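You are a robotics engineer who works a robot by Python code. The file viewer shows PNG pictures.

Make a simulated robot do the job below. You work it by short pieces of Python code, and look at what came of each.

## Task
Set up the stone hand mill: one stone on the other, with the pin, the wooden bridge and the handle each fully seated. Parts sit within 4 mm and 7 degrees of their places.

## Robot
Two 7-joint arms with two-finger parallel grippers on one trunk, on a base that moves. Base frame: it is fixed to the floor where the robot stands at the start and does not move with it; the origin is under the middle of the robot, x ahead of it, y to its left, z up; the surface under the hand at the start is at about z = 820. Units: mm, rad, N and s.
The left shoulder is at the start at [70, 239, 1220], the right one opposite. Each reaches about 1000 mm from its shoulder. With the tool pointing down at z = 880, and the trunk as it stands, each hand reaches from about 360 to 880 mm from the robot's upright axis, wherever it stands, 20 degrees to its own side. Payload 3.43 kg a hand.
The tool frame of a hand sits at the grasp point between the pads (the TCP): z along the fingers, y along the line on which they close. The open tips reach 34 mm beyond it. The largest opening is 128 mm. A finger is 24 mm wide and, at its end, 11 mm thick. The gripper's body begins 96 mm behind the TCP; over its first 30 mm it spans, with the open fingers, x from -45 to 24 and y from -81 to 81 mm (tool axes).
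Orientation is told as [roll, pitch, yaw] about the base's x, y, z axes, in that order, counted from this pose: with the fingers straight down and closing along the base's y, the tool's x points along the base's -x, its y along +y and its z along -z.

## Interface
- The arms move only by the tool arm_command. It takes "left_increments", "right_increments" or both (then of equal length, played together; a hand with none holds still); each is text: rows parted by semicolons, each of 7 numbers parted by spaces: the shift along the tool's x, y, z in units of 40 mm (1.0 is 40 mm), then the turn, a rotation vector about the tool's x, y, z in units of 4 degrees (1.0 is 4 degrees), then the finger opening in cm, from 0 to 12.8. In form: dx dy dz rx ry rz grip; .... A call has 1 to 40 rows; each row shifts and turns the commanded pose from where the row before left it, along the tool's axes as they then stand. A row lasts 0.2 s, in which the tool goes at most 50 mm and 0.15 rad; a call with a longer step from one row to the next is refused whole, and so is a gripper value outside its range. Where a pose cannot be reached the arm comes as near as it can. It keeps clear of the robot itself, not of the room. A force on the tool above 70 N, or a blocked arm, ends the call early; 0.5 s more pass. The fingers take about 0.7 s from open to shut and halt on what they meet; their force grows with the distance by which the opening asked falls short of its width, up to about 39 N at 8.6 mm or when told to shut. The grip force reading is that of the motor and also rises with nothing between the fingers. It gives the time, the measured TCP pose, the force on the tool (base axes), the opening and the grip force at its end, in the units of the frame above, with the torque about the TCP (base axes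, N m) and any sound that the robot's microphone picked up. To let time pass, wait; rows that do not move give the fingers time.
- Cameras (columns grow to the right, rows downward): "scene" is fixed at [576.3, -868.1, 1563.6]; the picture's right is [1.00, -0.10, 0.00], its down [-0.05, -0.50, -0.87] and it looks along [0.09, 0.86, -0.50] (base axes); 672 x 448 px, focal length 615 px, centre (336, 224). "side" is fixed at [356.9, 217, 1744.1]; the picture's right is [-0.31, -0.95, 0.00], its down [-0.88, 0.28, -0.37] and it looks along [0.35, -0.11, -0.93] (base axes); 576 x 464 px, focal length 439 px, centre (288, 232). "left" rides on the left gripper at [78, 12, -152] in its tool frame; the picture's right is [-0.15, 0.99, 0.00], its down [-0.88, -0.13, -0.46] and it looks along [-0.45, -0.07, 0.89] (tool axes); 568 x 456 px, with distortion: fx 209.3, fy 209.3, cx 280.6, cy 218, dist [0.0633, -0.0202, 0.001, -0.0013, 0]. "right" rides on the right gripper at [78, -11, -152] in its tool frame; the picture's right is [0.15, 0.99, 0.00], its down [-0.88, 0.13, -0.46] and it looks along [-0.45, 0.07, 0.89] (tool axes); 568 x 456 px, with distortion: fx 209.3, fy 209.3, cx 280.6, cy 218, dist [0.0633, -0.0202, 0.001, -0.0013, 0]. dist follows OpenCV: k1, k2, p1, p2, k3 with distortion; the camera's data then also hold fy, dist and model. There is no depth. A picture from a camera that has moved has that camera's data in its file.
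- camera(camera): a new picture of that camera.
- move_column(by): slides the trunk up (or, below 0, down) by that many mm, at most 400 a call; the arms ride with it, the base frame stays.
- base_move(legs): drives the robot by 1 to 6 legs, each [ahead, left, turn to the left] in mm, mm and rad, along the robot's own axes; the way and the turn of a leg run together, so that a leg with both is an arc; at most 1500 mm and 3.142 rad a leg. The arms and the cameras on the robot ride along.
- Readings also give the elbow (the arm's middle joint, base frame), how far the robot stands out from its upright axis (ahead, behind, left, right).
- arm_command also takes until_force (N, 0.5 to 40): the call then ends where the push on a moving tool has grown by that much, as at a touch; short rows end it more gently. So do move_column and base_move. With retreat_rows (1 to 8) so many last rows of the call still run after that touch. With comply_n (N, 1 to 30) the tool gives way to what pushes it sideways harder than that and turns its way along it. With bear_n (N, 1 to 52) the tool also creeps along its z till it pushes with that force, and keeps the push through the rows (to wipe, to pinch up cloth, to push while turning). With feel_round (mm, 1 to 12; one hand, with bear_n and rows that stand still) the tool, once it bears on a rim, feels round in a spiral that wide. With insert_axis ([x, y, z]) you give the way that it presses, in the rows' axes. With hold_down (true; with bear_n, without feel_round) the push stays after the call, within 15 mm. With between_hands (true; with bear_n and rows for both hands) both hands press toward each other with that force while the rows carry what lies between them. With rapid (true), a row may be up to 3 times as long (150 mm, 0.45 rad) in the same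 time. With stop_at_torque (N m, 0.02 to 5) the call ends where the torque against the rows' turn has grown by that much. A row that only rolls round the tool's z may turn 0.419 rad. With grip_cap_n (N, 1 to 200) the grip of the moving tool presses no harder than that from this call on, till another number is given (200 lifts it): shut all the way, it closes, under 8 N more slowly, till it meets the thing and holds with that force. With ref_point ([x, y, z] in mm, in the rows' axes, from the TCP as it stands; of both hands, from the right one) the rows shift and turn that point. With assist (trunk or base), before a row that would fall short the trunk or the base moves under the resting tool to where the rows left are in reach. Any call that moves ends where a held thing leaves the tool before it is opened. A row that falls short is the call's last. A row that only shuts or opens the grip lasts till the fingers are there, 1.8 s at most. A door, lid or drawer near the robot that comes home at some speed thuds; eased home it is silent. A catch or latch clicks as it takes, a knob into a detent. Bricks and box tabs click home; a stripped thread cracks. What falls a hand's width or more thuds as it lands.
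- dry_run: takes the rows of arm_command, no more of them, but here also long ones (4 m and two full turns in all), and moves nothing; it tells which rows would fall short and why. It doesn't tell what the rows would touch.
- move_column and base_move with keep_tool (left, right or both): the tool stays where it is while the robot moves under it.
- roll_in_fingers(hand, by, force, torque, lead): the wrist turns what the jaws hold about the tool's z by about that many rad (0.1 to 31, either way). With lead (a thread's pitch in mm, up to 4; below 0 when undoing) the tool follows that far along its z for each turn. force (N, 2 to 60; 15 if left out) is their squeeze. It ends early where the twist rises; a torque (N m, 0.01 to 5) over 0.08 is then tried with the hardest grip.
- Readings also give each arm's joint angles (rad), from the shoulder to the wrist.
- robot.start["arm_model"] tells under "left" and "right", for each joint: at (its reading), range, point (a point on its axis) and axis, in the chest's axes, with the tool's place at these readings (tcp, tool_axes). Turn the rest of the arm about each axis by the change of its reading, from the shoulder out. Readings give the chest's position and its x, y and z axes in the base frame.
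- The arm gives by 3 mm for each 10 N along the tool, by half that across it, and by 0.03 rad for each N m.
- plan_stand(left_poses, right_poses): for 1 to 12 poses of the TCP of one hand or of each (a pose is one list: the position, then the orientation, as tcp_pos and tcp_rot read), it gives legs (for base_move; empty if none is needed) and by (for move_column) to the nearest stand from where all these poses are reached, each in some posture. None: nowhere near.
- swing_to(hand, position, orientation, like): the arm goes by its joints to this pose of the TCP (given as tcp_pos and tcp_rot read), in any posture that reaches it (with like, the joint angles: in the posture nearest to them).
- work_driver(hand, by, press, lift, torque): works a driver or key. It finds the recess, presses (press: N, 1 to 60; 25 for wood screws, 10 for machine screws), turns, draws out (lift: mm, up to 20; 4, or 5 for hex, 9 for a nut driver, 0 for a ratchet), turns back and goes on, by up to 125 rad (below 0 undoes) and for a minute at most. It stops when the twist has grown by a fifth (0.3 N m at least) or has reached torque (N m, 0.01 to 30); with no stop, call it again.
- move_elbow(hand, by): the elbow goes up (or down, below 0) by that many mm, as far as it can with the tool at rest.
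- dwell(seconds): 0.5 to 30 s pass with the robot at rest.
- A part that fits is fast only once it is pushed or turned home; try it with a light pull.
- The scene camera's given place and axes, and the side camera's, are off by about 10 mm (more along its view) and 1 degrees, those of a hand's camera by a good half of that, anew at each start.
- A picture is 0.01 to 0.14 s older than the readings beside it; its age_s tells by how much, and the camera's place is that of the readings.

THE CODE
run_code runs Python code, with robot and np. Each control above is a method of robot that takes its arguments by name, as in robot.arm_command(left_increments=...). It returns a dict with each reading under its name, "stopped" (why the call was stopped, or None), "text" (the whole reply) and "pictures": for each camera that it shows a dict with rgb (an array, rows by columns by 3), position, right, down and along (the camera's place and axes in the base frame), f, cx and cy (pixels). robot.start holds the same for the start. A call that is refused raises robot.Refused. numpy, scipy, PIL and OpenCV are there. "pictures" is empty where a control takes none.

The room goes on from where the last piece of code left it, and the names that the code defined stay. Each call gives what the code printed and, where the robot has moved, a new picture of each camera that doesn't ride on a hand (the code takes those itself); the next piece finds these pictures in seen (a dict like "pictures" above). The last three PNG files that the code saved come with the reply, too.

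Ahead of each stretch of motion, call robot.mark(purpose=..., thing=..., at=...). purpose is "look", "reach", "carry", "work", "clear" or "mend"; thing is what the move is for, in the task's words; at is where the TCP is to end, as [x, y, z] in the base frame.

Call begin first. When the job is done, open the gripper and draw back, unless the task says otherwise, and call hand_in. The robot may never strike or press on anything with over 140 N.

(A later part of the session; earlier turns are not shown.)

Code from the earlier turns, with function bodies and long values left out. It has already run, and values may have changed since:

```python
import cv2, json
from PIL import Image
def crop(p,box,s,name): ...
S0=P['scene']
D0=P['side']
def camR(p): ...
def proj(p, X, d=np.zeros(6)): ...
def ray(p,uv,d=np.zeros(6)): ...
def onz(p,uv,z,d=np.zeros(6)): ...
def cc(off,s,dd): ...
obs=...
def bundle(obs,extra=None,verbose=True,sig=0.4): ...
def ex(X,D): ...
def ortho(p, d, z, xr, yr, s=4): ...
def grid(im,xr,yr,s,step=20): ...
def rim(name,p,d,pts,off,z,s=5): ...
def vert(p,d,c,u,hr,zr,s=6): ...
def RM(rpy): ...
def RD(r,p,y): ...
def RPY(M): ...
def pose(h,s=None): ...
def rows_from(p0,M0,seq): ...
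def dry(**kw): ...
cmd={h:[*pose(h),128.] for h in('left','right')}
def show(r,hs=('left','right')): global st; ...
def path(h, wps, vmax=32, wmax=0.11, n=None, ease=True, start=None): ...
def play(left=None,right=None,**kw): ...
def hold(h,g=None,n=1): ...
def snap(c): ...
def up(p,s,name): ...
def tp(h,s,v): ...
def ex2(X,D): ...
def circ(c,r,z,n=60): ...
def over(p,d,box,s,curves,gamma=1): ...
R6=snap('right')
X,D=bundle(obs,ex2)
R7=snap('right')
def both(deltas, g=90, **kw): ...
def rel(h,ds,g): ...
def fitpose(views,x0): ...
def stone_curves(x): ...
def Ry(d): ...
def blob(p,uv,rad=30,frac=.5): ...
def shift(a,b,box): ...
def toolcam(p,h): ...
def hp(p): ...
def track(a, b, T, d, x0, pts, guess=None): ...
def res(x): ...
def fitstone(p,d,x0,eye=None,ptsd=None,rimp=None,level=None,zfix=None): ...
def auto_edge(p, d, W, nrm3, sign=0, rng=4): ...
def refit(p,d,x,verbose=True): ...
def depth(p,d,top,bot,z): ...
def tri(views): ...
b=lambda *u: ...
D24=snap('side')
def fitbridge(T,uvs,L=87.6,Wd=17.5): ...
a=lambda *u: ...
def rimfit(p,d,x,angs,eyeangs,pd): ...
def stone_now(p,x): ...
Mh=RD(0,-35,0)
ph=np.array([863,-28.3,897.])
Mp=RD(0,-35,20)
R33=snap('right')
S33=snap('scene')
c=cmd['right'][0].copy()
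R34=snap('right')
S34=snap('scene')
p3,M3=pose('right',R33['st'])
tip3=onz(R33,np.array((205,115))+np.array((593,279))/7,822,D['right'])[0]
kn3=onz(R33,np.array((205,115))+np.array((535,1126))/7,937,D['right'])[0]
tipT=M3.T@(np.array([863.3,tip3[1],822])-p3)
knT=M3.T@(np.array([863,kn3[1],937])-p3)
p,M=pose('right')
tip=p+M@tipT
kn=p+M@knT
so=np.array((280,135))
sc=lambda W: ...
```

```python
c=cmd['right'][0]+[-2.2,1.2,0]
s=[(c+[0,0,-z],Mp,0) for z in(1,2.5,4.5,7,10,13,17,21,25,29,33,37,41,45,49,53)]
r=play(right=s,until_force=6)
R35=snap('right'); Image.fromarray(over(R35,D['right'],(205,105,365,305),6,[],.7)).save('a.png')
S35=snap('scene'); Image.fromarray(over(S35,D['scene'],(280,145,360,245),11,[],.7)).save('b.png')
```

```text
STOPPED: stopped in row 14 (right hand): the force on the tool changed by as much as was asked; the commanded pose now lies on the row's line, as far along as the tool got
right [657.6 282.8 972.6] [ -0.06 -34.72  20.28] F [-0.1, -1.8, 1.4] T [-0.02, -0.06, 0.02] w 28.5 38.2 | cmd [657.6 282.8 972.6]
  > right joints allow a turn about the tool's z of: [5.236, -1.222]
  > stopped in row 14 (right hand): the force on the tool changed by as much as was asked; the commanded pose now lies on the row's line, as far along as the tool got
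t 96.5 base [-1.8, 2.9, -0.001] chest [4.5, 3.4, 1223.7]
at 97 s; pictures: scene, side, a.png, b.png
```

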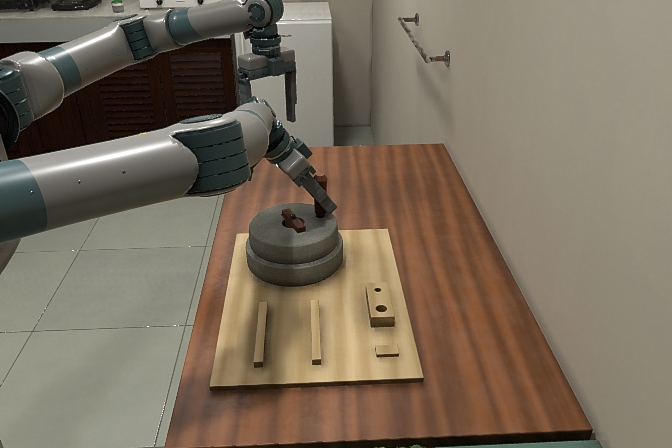

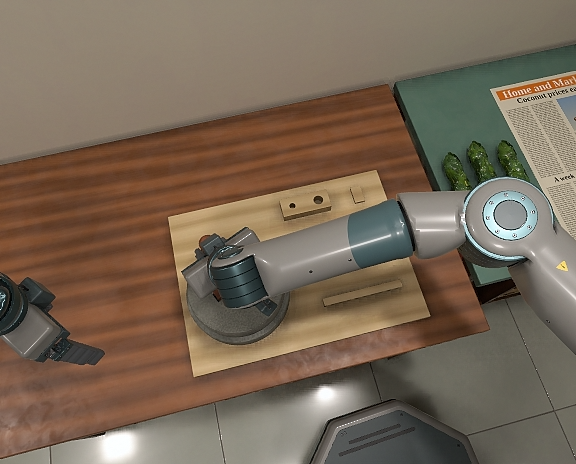

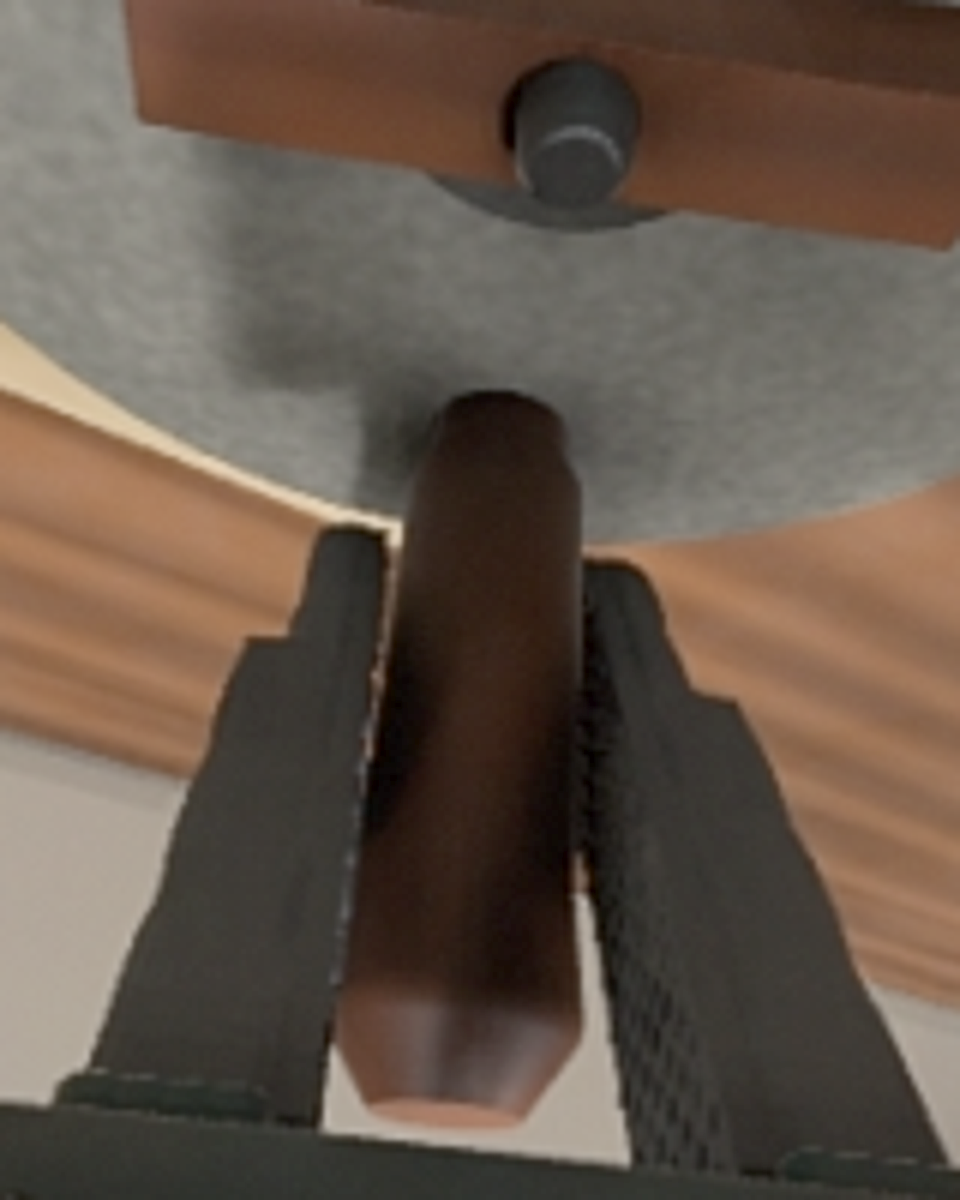

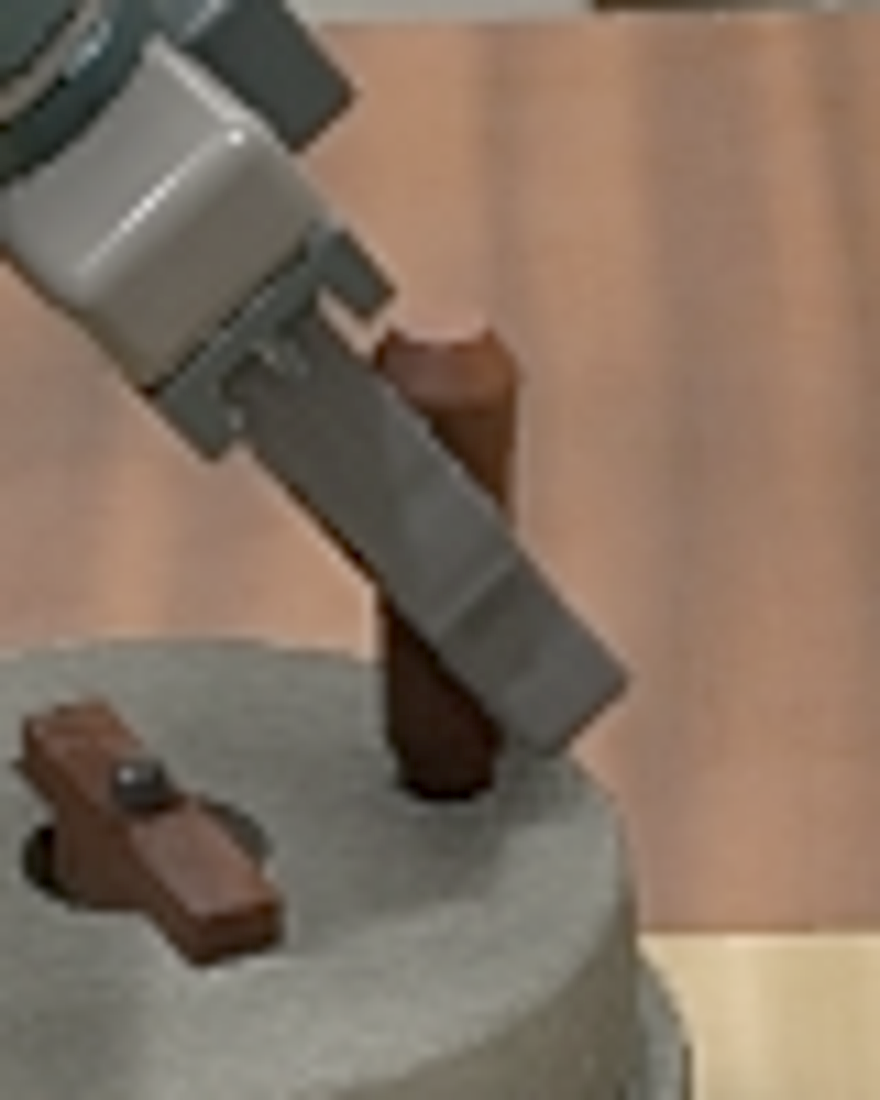

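```python
robot.mark(purpose='work',thing='handle',at=[657,282,971])
Mq=cmd['right'][1]; axd=(Mq.T@np.array([0,0,-1.])).round(4).tolist(); print(axd)
c=cmd['right'][0]+[0,-.6,0]
r=play(right=[(c,Mq,0)]*6,bear_n=25,insert_axis=axd)
R36=snap('right'); print(shift(R35,R36,(220,110,340,160)),shift(R35,R36,(255,265,310,297)))
Image.fromarray(over(R36,D['right'],(205,105,365,305),6,[],.7)).save('a.png')
# depth of the handle hole from the earlier close pictures
ims=[]
for P_,c_,z_,box in((R6,X['hh'],890.8,(360,38,400,82)),(R7,X['hh'],890.8,(402,15,462,75))):
    cen=onz(P_,blob(P_,((box[0]+box[2])/2,(box[1]+box[3])/2),28)[0],z_,D['right'])[0]
    im=over(P_,D['right'],box,14,[circ(cen,10.3,z_),circ(cen,10.3,z_-28),circ(cen,10.3,z_-34)],.5); ims.append(cv2.resize(im,(800,800)))
Image.fromarray(np.hstack(ims)).save('b.png')
```

```text
[0.5696, 0.0008, 0.8219]
right [657.  281.1 972.8] [ -0.17 -35.35  20.23] F [0.2, -1.2, 24.1] T [-0.08, -0.04, 0.0] w 28.4 37.2 | cmd [657.  281.1 972.8]
  > right joints allow a turn about the tool's z of: [5.236, -1.222]
t 97.9 base [-1.8, 2.9, -0.001] chest [1.7, 2.9, 1222.4]
[0.44 1.84] [-0.13  0.09]
at 98 s; pictures: scene, side, a.png, b.png
```

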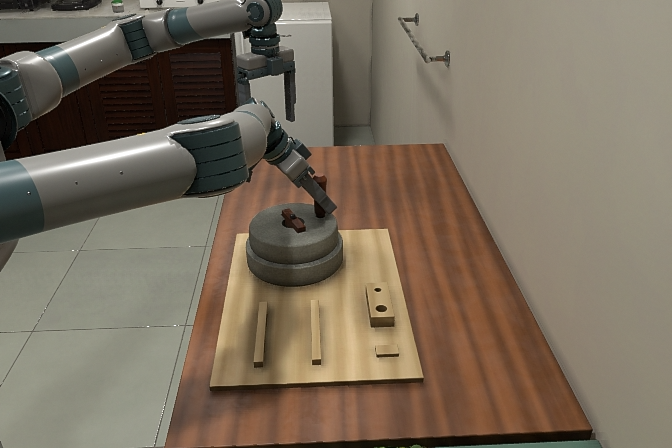

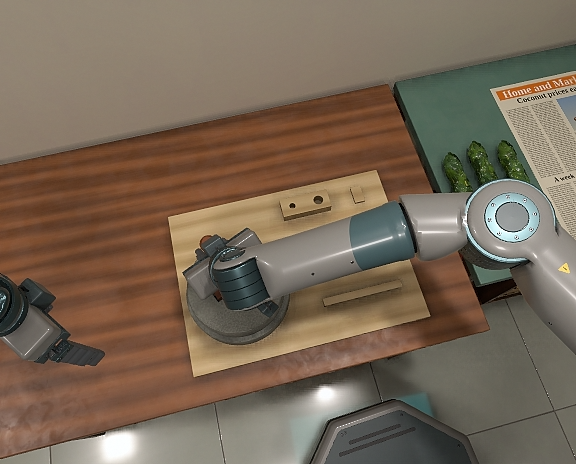

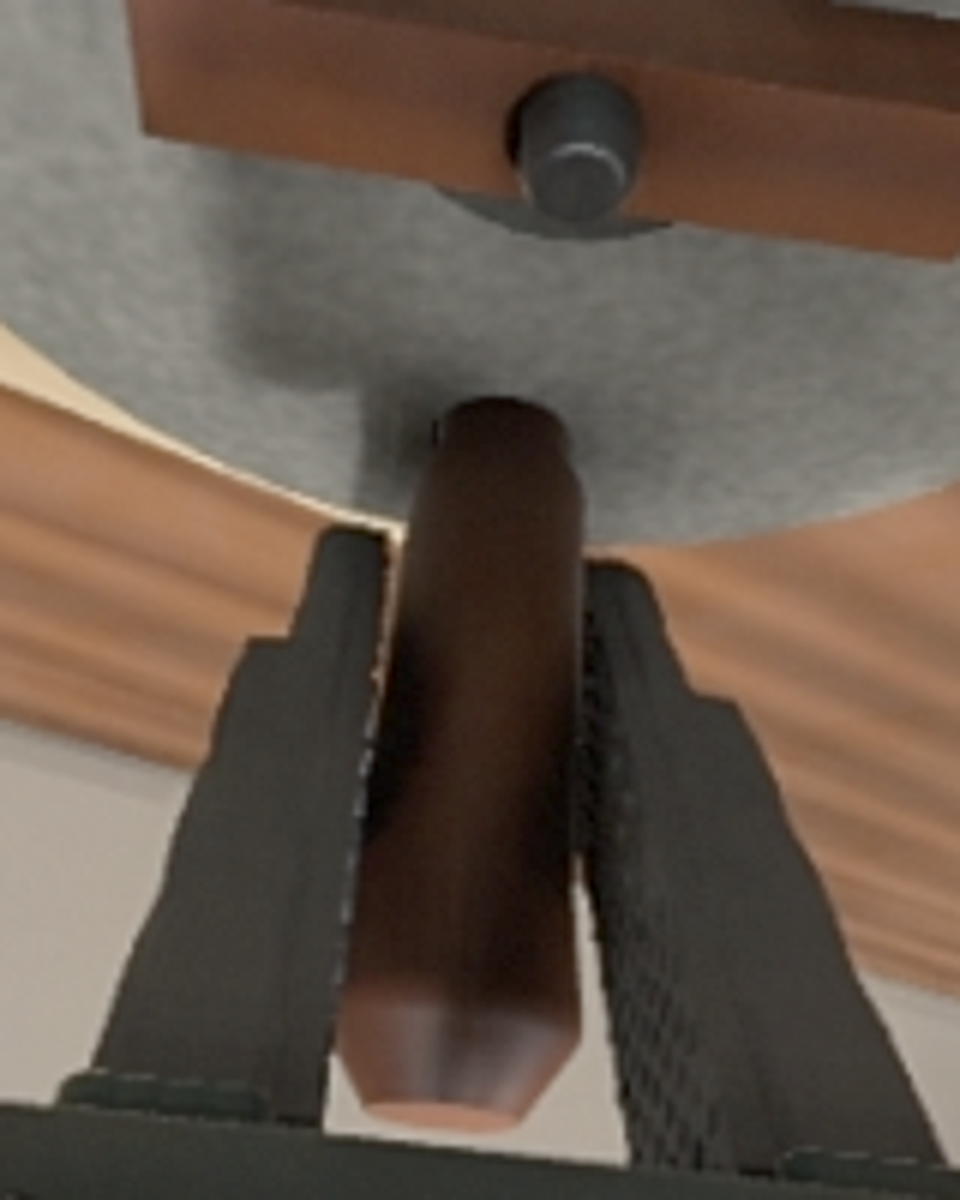

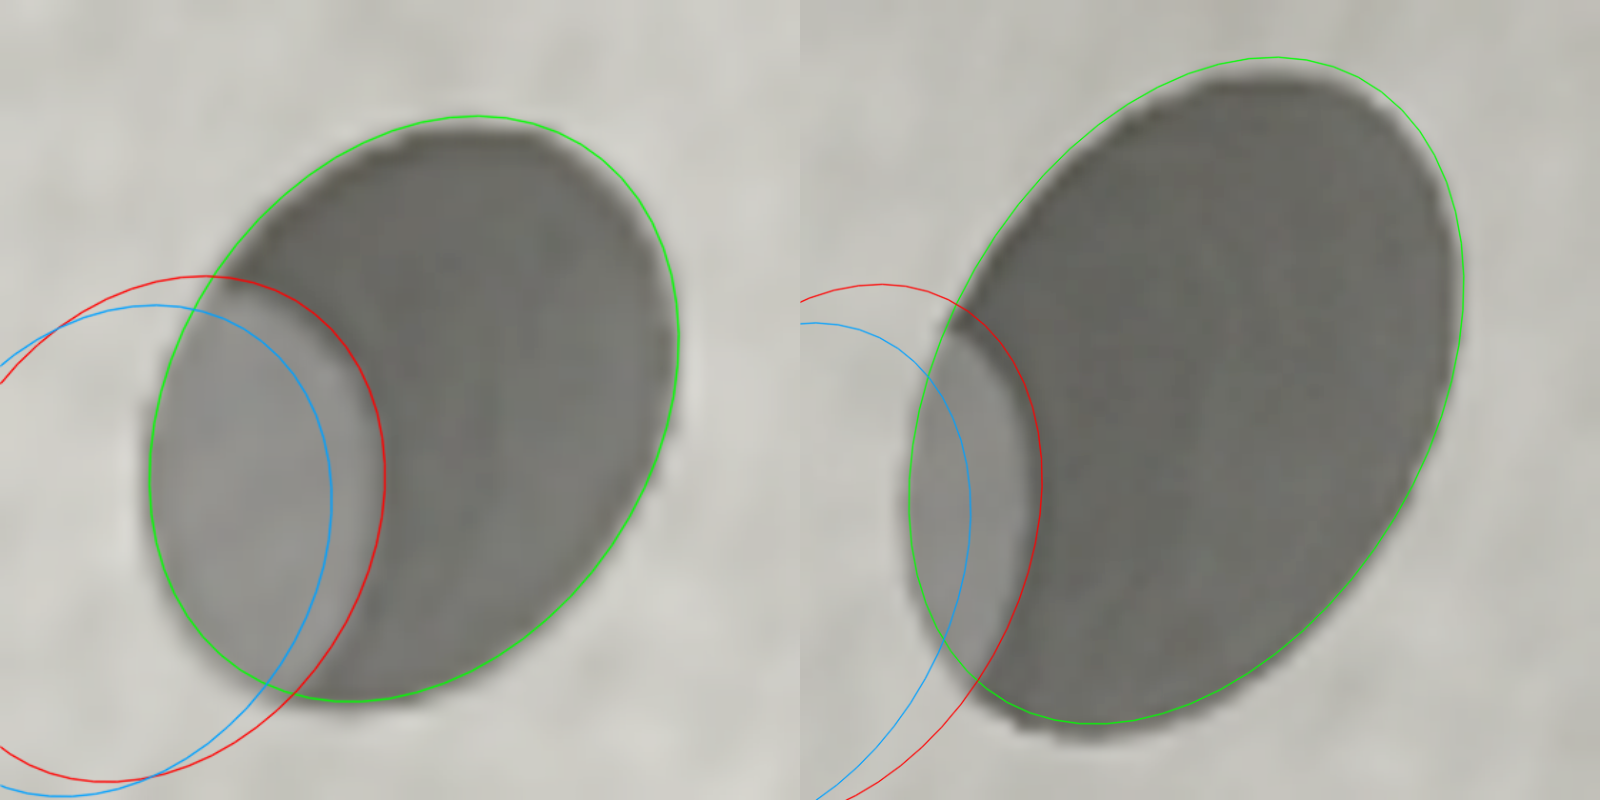

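```python
robot.mark(purpose='clear',thing='handle',at=[530,120,1110])
c=cmd['right'][0].copy(); Mq=Mp; zt_=Mp[:,2]
c1=c+[0,0,10]
s=[(c+[0,0,5],cmd['right'][1],0),(c1,cmd['right'][1],0),(c1,cmd['right'][1],70)]
s+=path('right',[(c1-zt_*85,Mq,85),((565,215,1090),RD(0,-30,15),110),((530,110,1120),RD(0,-20,5),128)],vmax=26,start=[c1,cmd['right'][1],70])
r=play(right=s)
R37=snap('right'); S37=snap('scene'); D37=snap('side'); L37=snap('left')
crop(S37,(235,160,365,295),9,'a.png'); crop(D37,(170,215,305,355),8,'b.png'); up(R37,3,'c.png')
```

```text
right [ 529.5  109.6 1110.9] [ -0.06 -19.54   5.21] F [-0.2, -0.4, 1.2] T [-0.02, -0.02, -0.03] w 126.8 0.1 | cmd [ 530.  110. 1120.]
  > right joints allow a turn about the tool's z of: [4.538, -1.396]
t 101.8 base [-1.8, 2.9, -0.001] chest [5.5, 2.4, 1222.7]
at 102 s; pictures: scene, side, a.png, b.png, c.png
```

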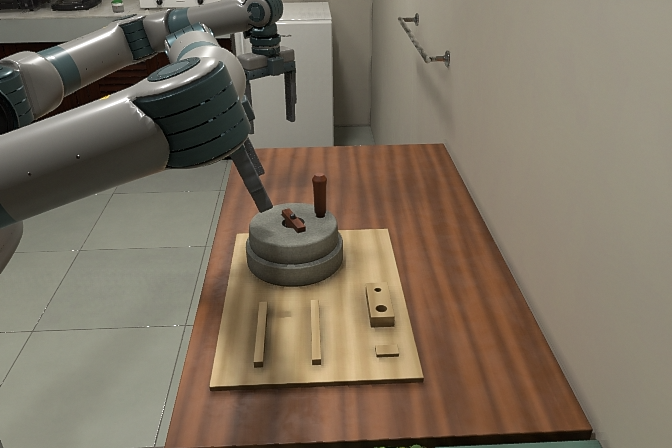

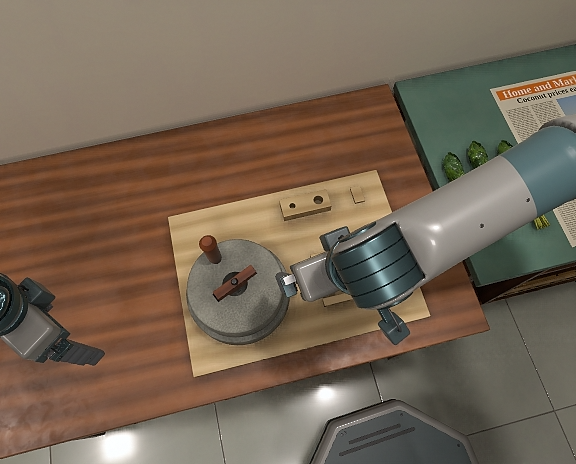

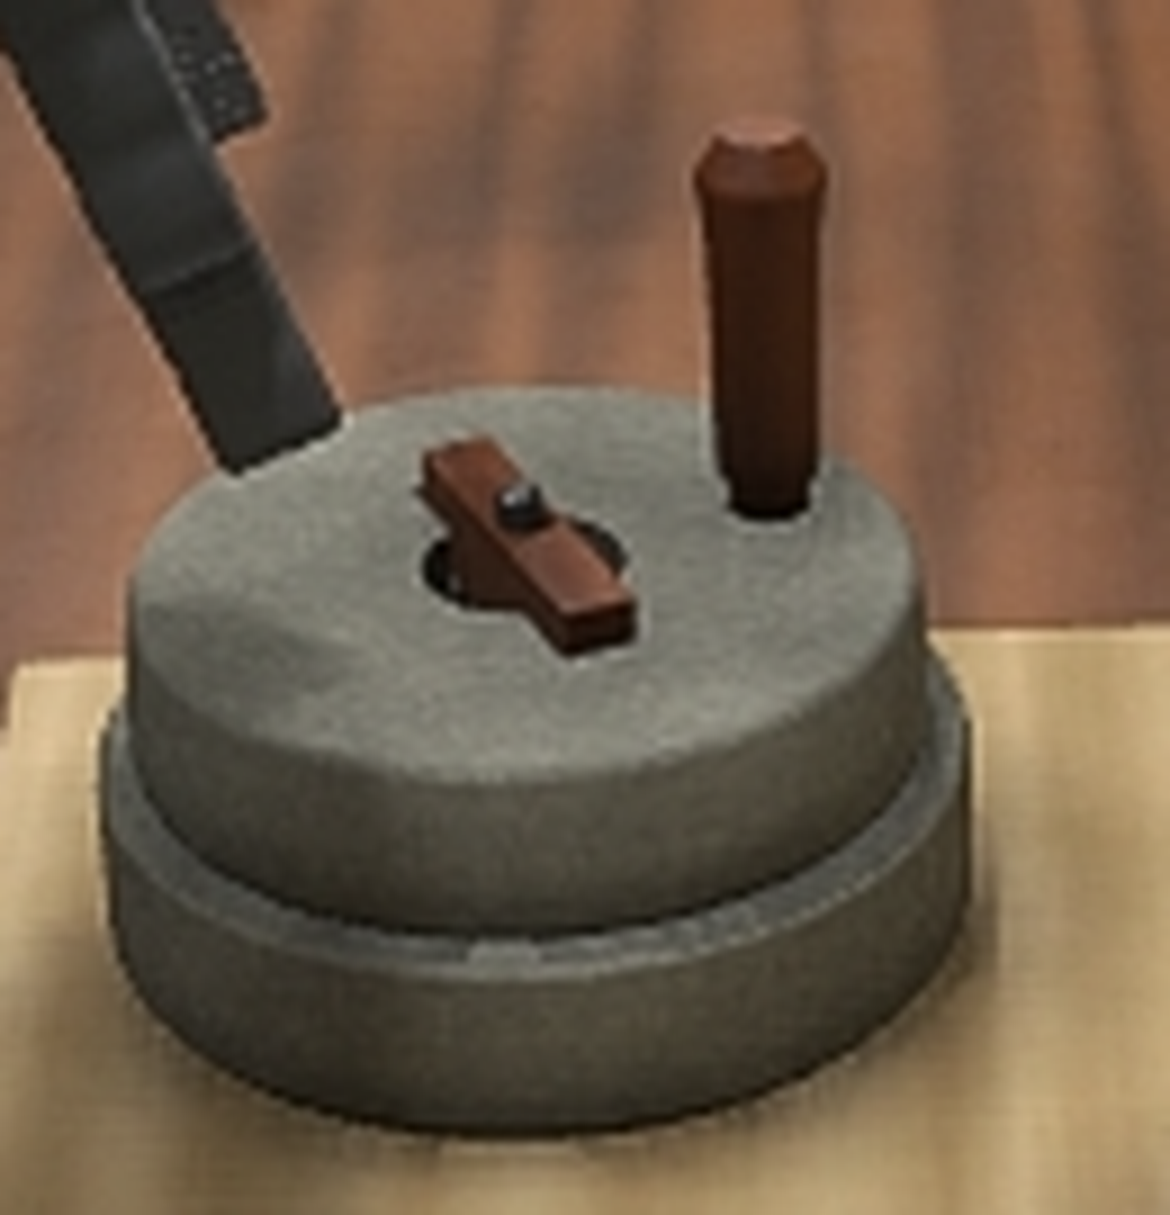

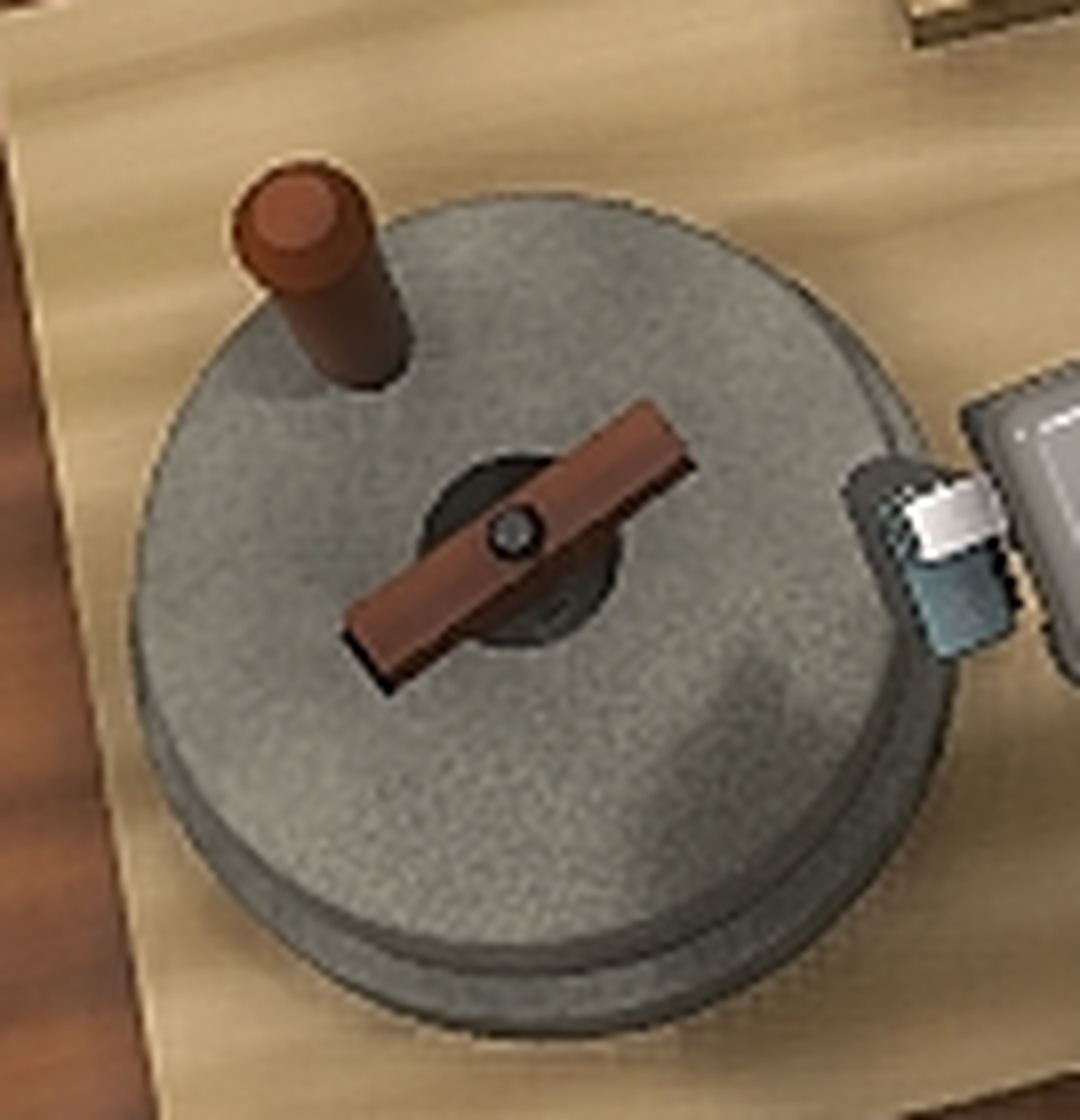

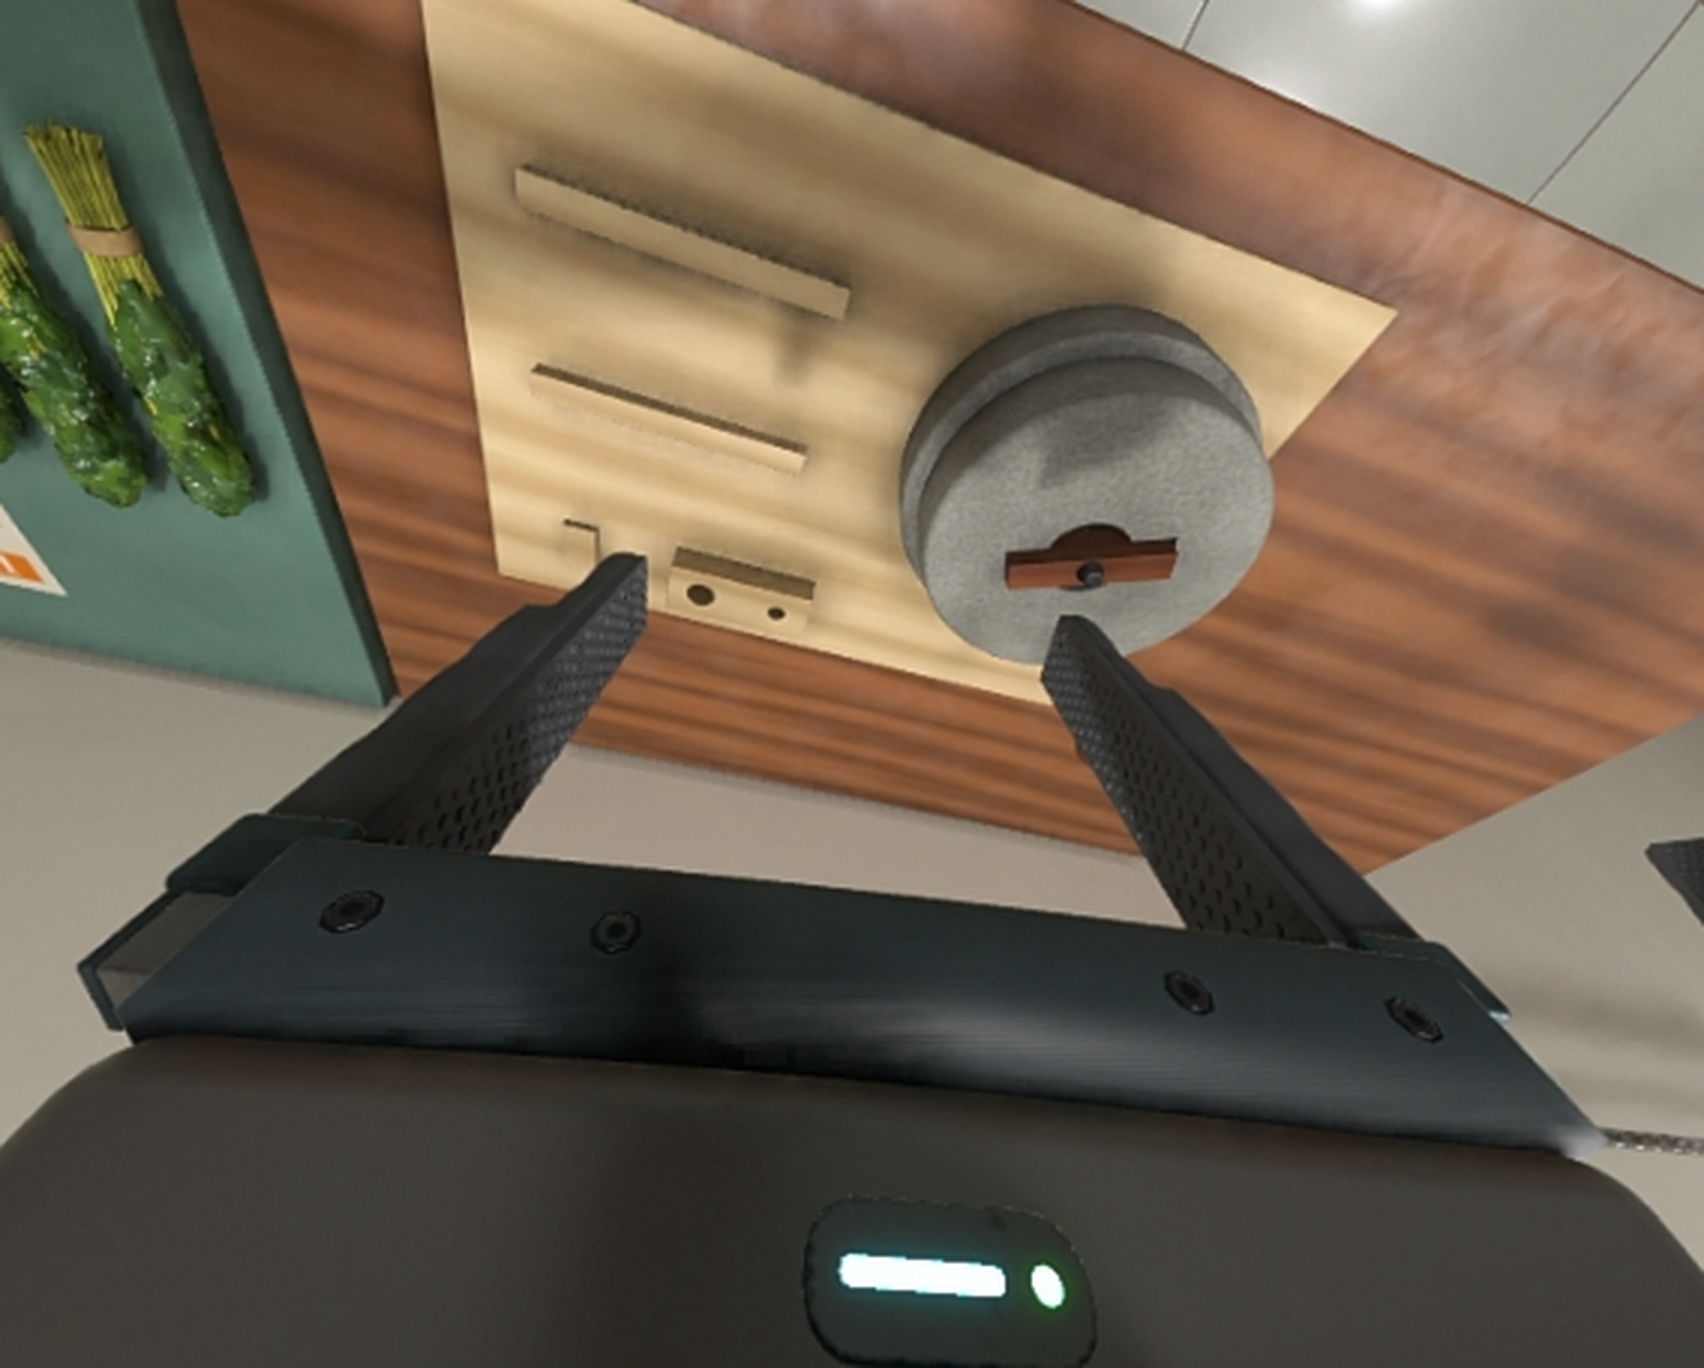

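```python
sa=lambda *u:np.array((235,160))+np.array(u)/9; sb=lambda *u:np.array((170,215))+np.array(u)/8
htop,e=tri([(S37,'scene',sa(759,132)),(D37,'side',sb(297,210))]); print('handle top',htop,e)
hbase=onz(S37,sa(769,502),926,D['scene'])[0]; print('handle base (scene)',hbase,'hole (side, earlier)',onz(D24,np.array((175,225))+np.array((370,305))/9,926,D['side'])[0])
print('handle tilt deg',np.degrees(np.hypot(*(htop[:2]-[656.7,280.8]))/(htop[2]-926)).round(1),'peg bottom z',htop[2]-124)
print('pin top',tri([(S37,'scene',sa(518,494)),(D37,'side',sb(512,528)),(R37,'right',np.array((1094,576))/3)]))
print('bridge -y end',tri([(S37,'scene',sa(598,606)),(D37,'side',sb(667,420)),(R37,'right',np.array((1007,581))/3)]))
print('bridge +y end',tri([(S37,'scene',sa(458,443)),(D37,'side',sb(366,640)),(R37,'right',np.array((1173,567))/3)]))
rim('eye',D37,D['side'],[(420,545),(520,453),(623,552),(520,646)],(170,215),926,8)
print('bed hole at start',onz(D0,obs[1][2]['bed'],881.9,D['side']))
print('bed shift in scene px',shift(S0,S37,(245,255,262,282)),shift(S0,S37,(330,255,350,278)),'board',shift(S0,S37,(400,360,440,395)))
```

```text
handle top [ 656.08  280.17 1024.07] [np.float64(0.5), np.float64(0.5)]
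handle base (scene) [656.05 281.04 926.  ] hole (side, earlier) [656.5  280.73 926.  ]
handle tilt deg 0.5 peg bottom z 900.0748148038997
pin top (array([596.15, 257.16, 944.76]), [np.float64(0.5), np.float64(0.8), np.float64(0.8)])
bridge -y end (array([613.16, 215.03, 939.27]), [np.float64(1.6), np.float64(0.6), np.float64(1.4)])
bridge +y end (array([583.  , 297.36, 938.14]), [np.float64(0.2), np.float64(0.1), np.float64(0.2)])
eye [597.1 257.5  24.1] [ 0.3 -0.3  0.3 -0.3]
bed hole at start [[597.16 257.33 881.9 ]]
bed shift in scene px [1.48 2.22] [-0.19  0.09] board [-0.22 -0.02]
at 102 s; pictures: none, as the robot has not moved
```

Request:
hand_in()

```text
Handed in.
```

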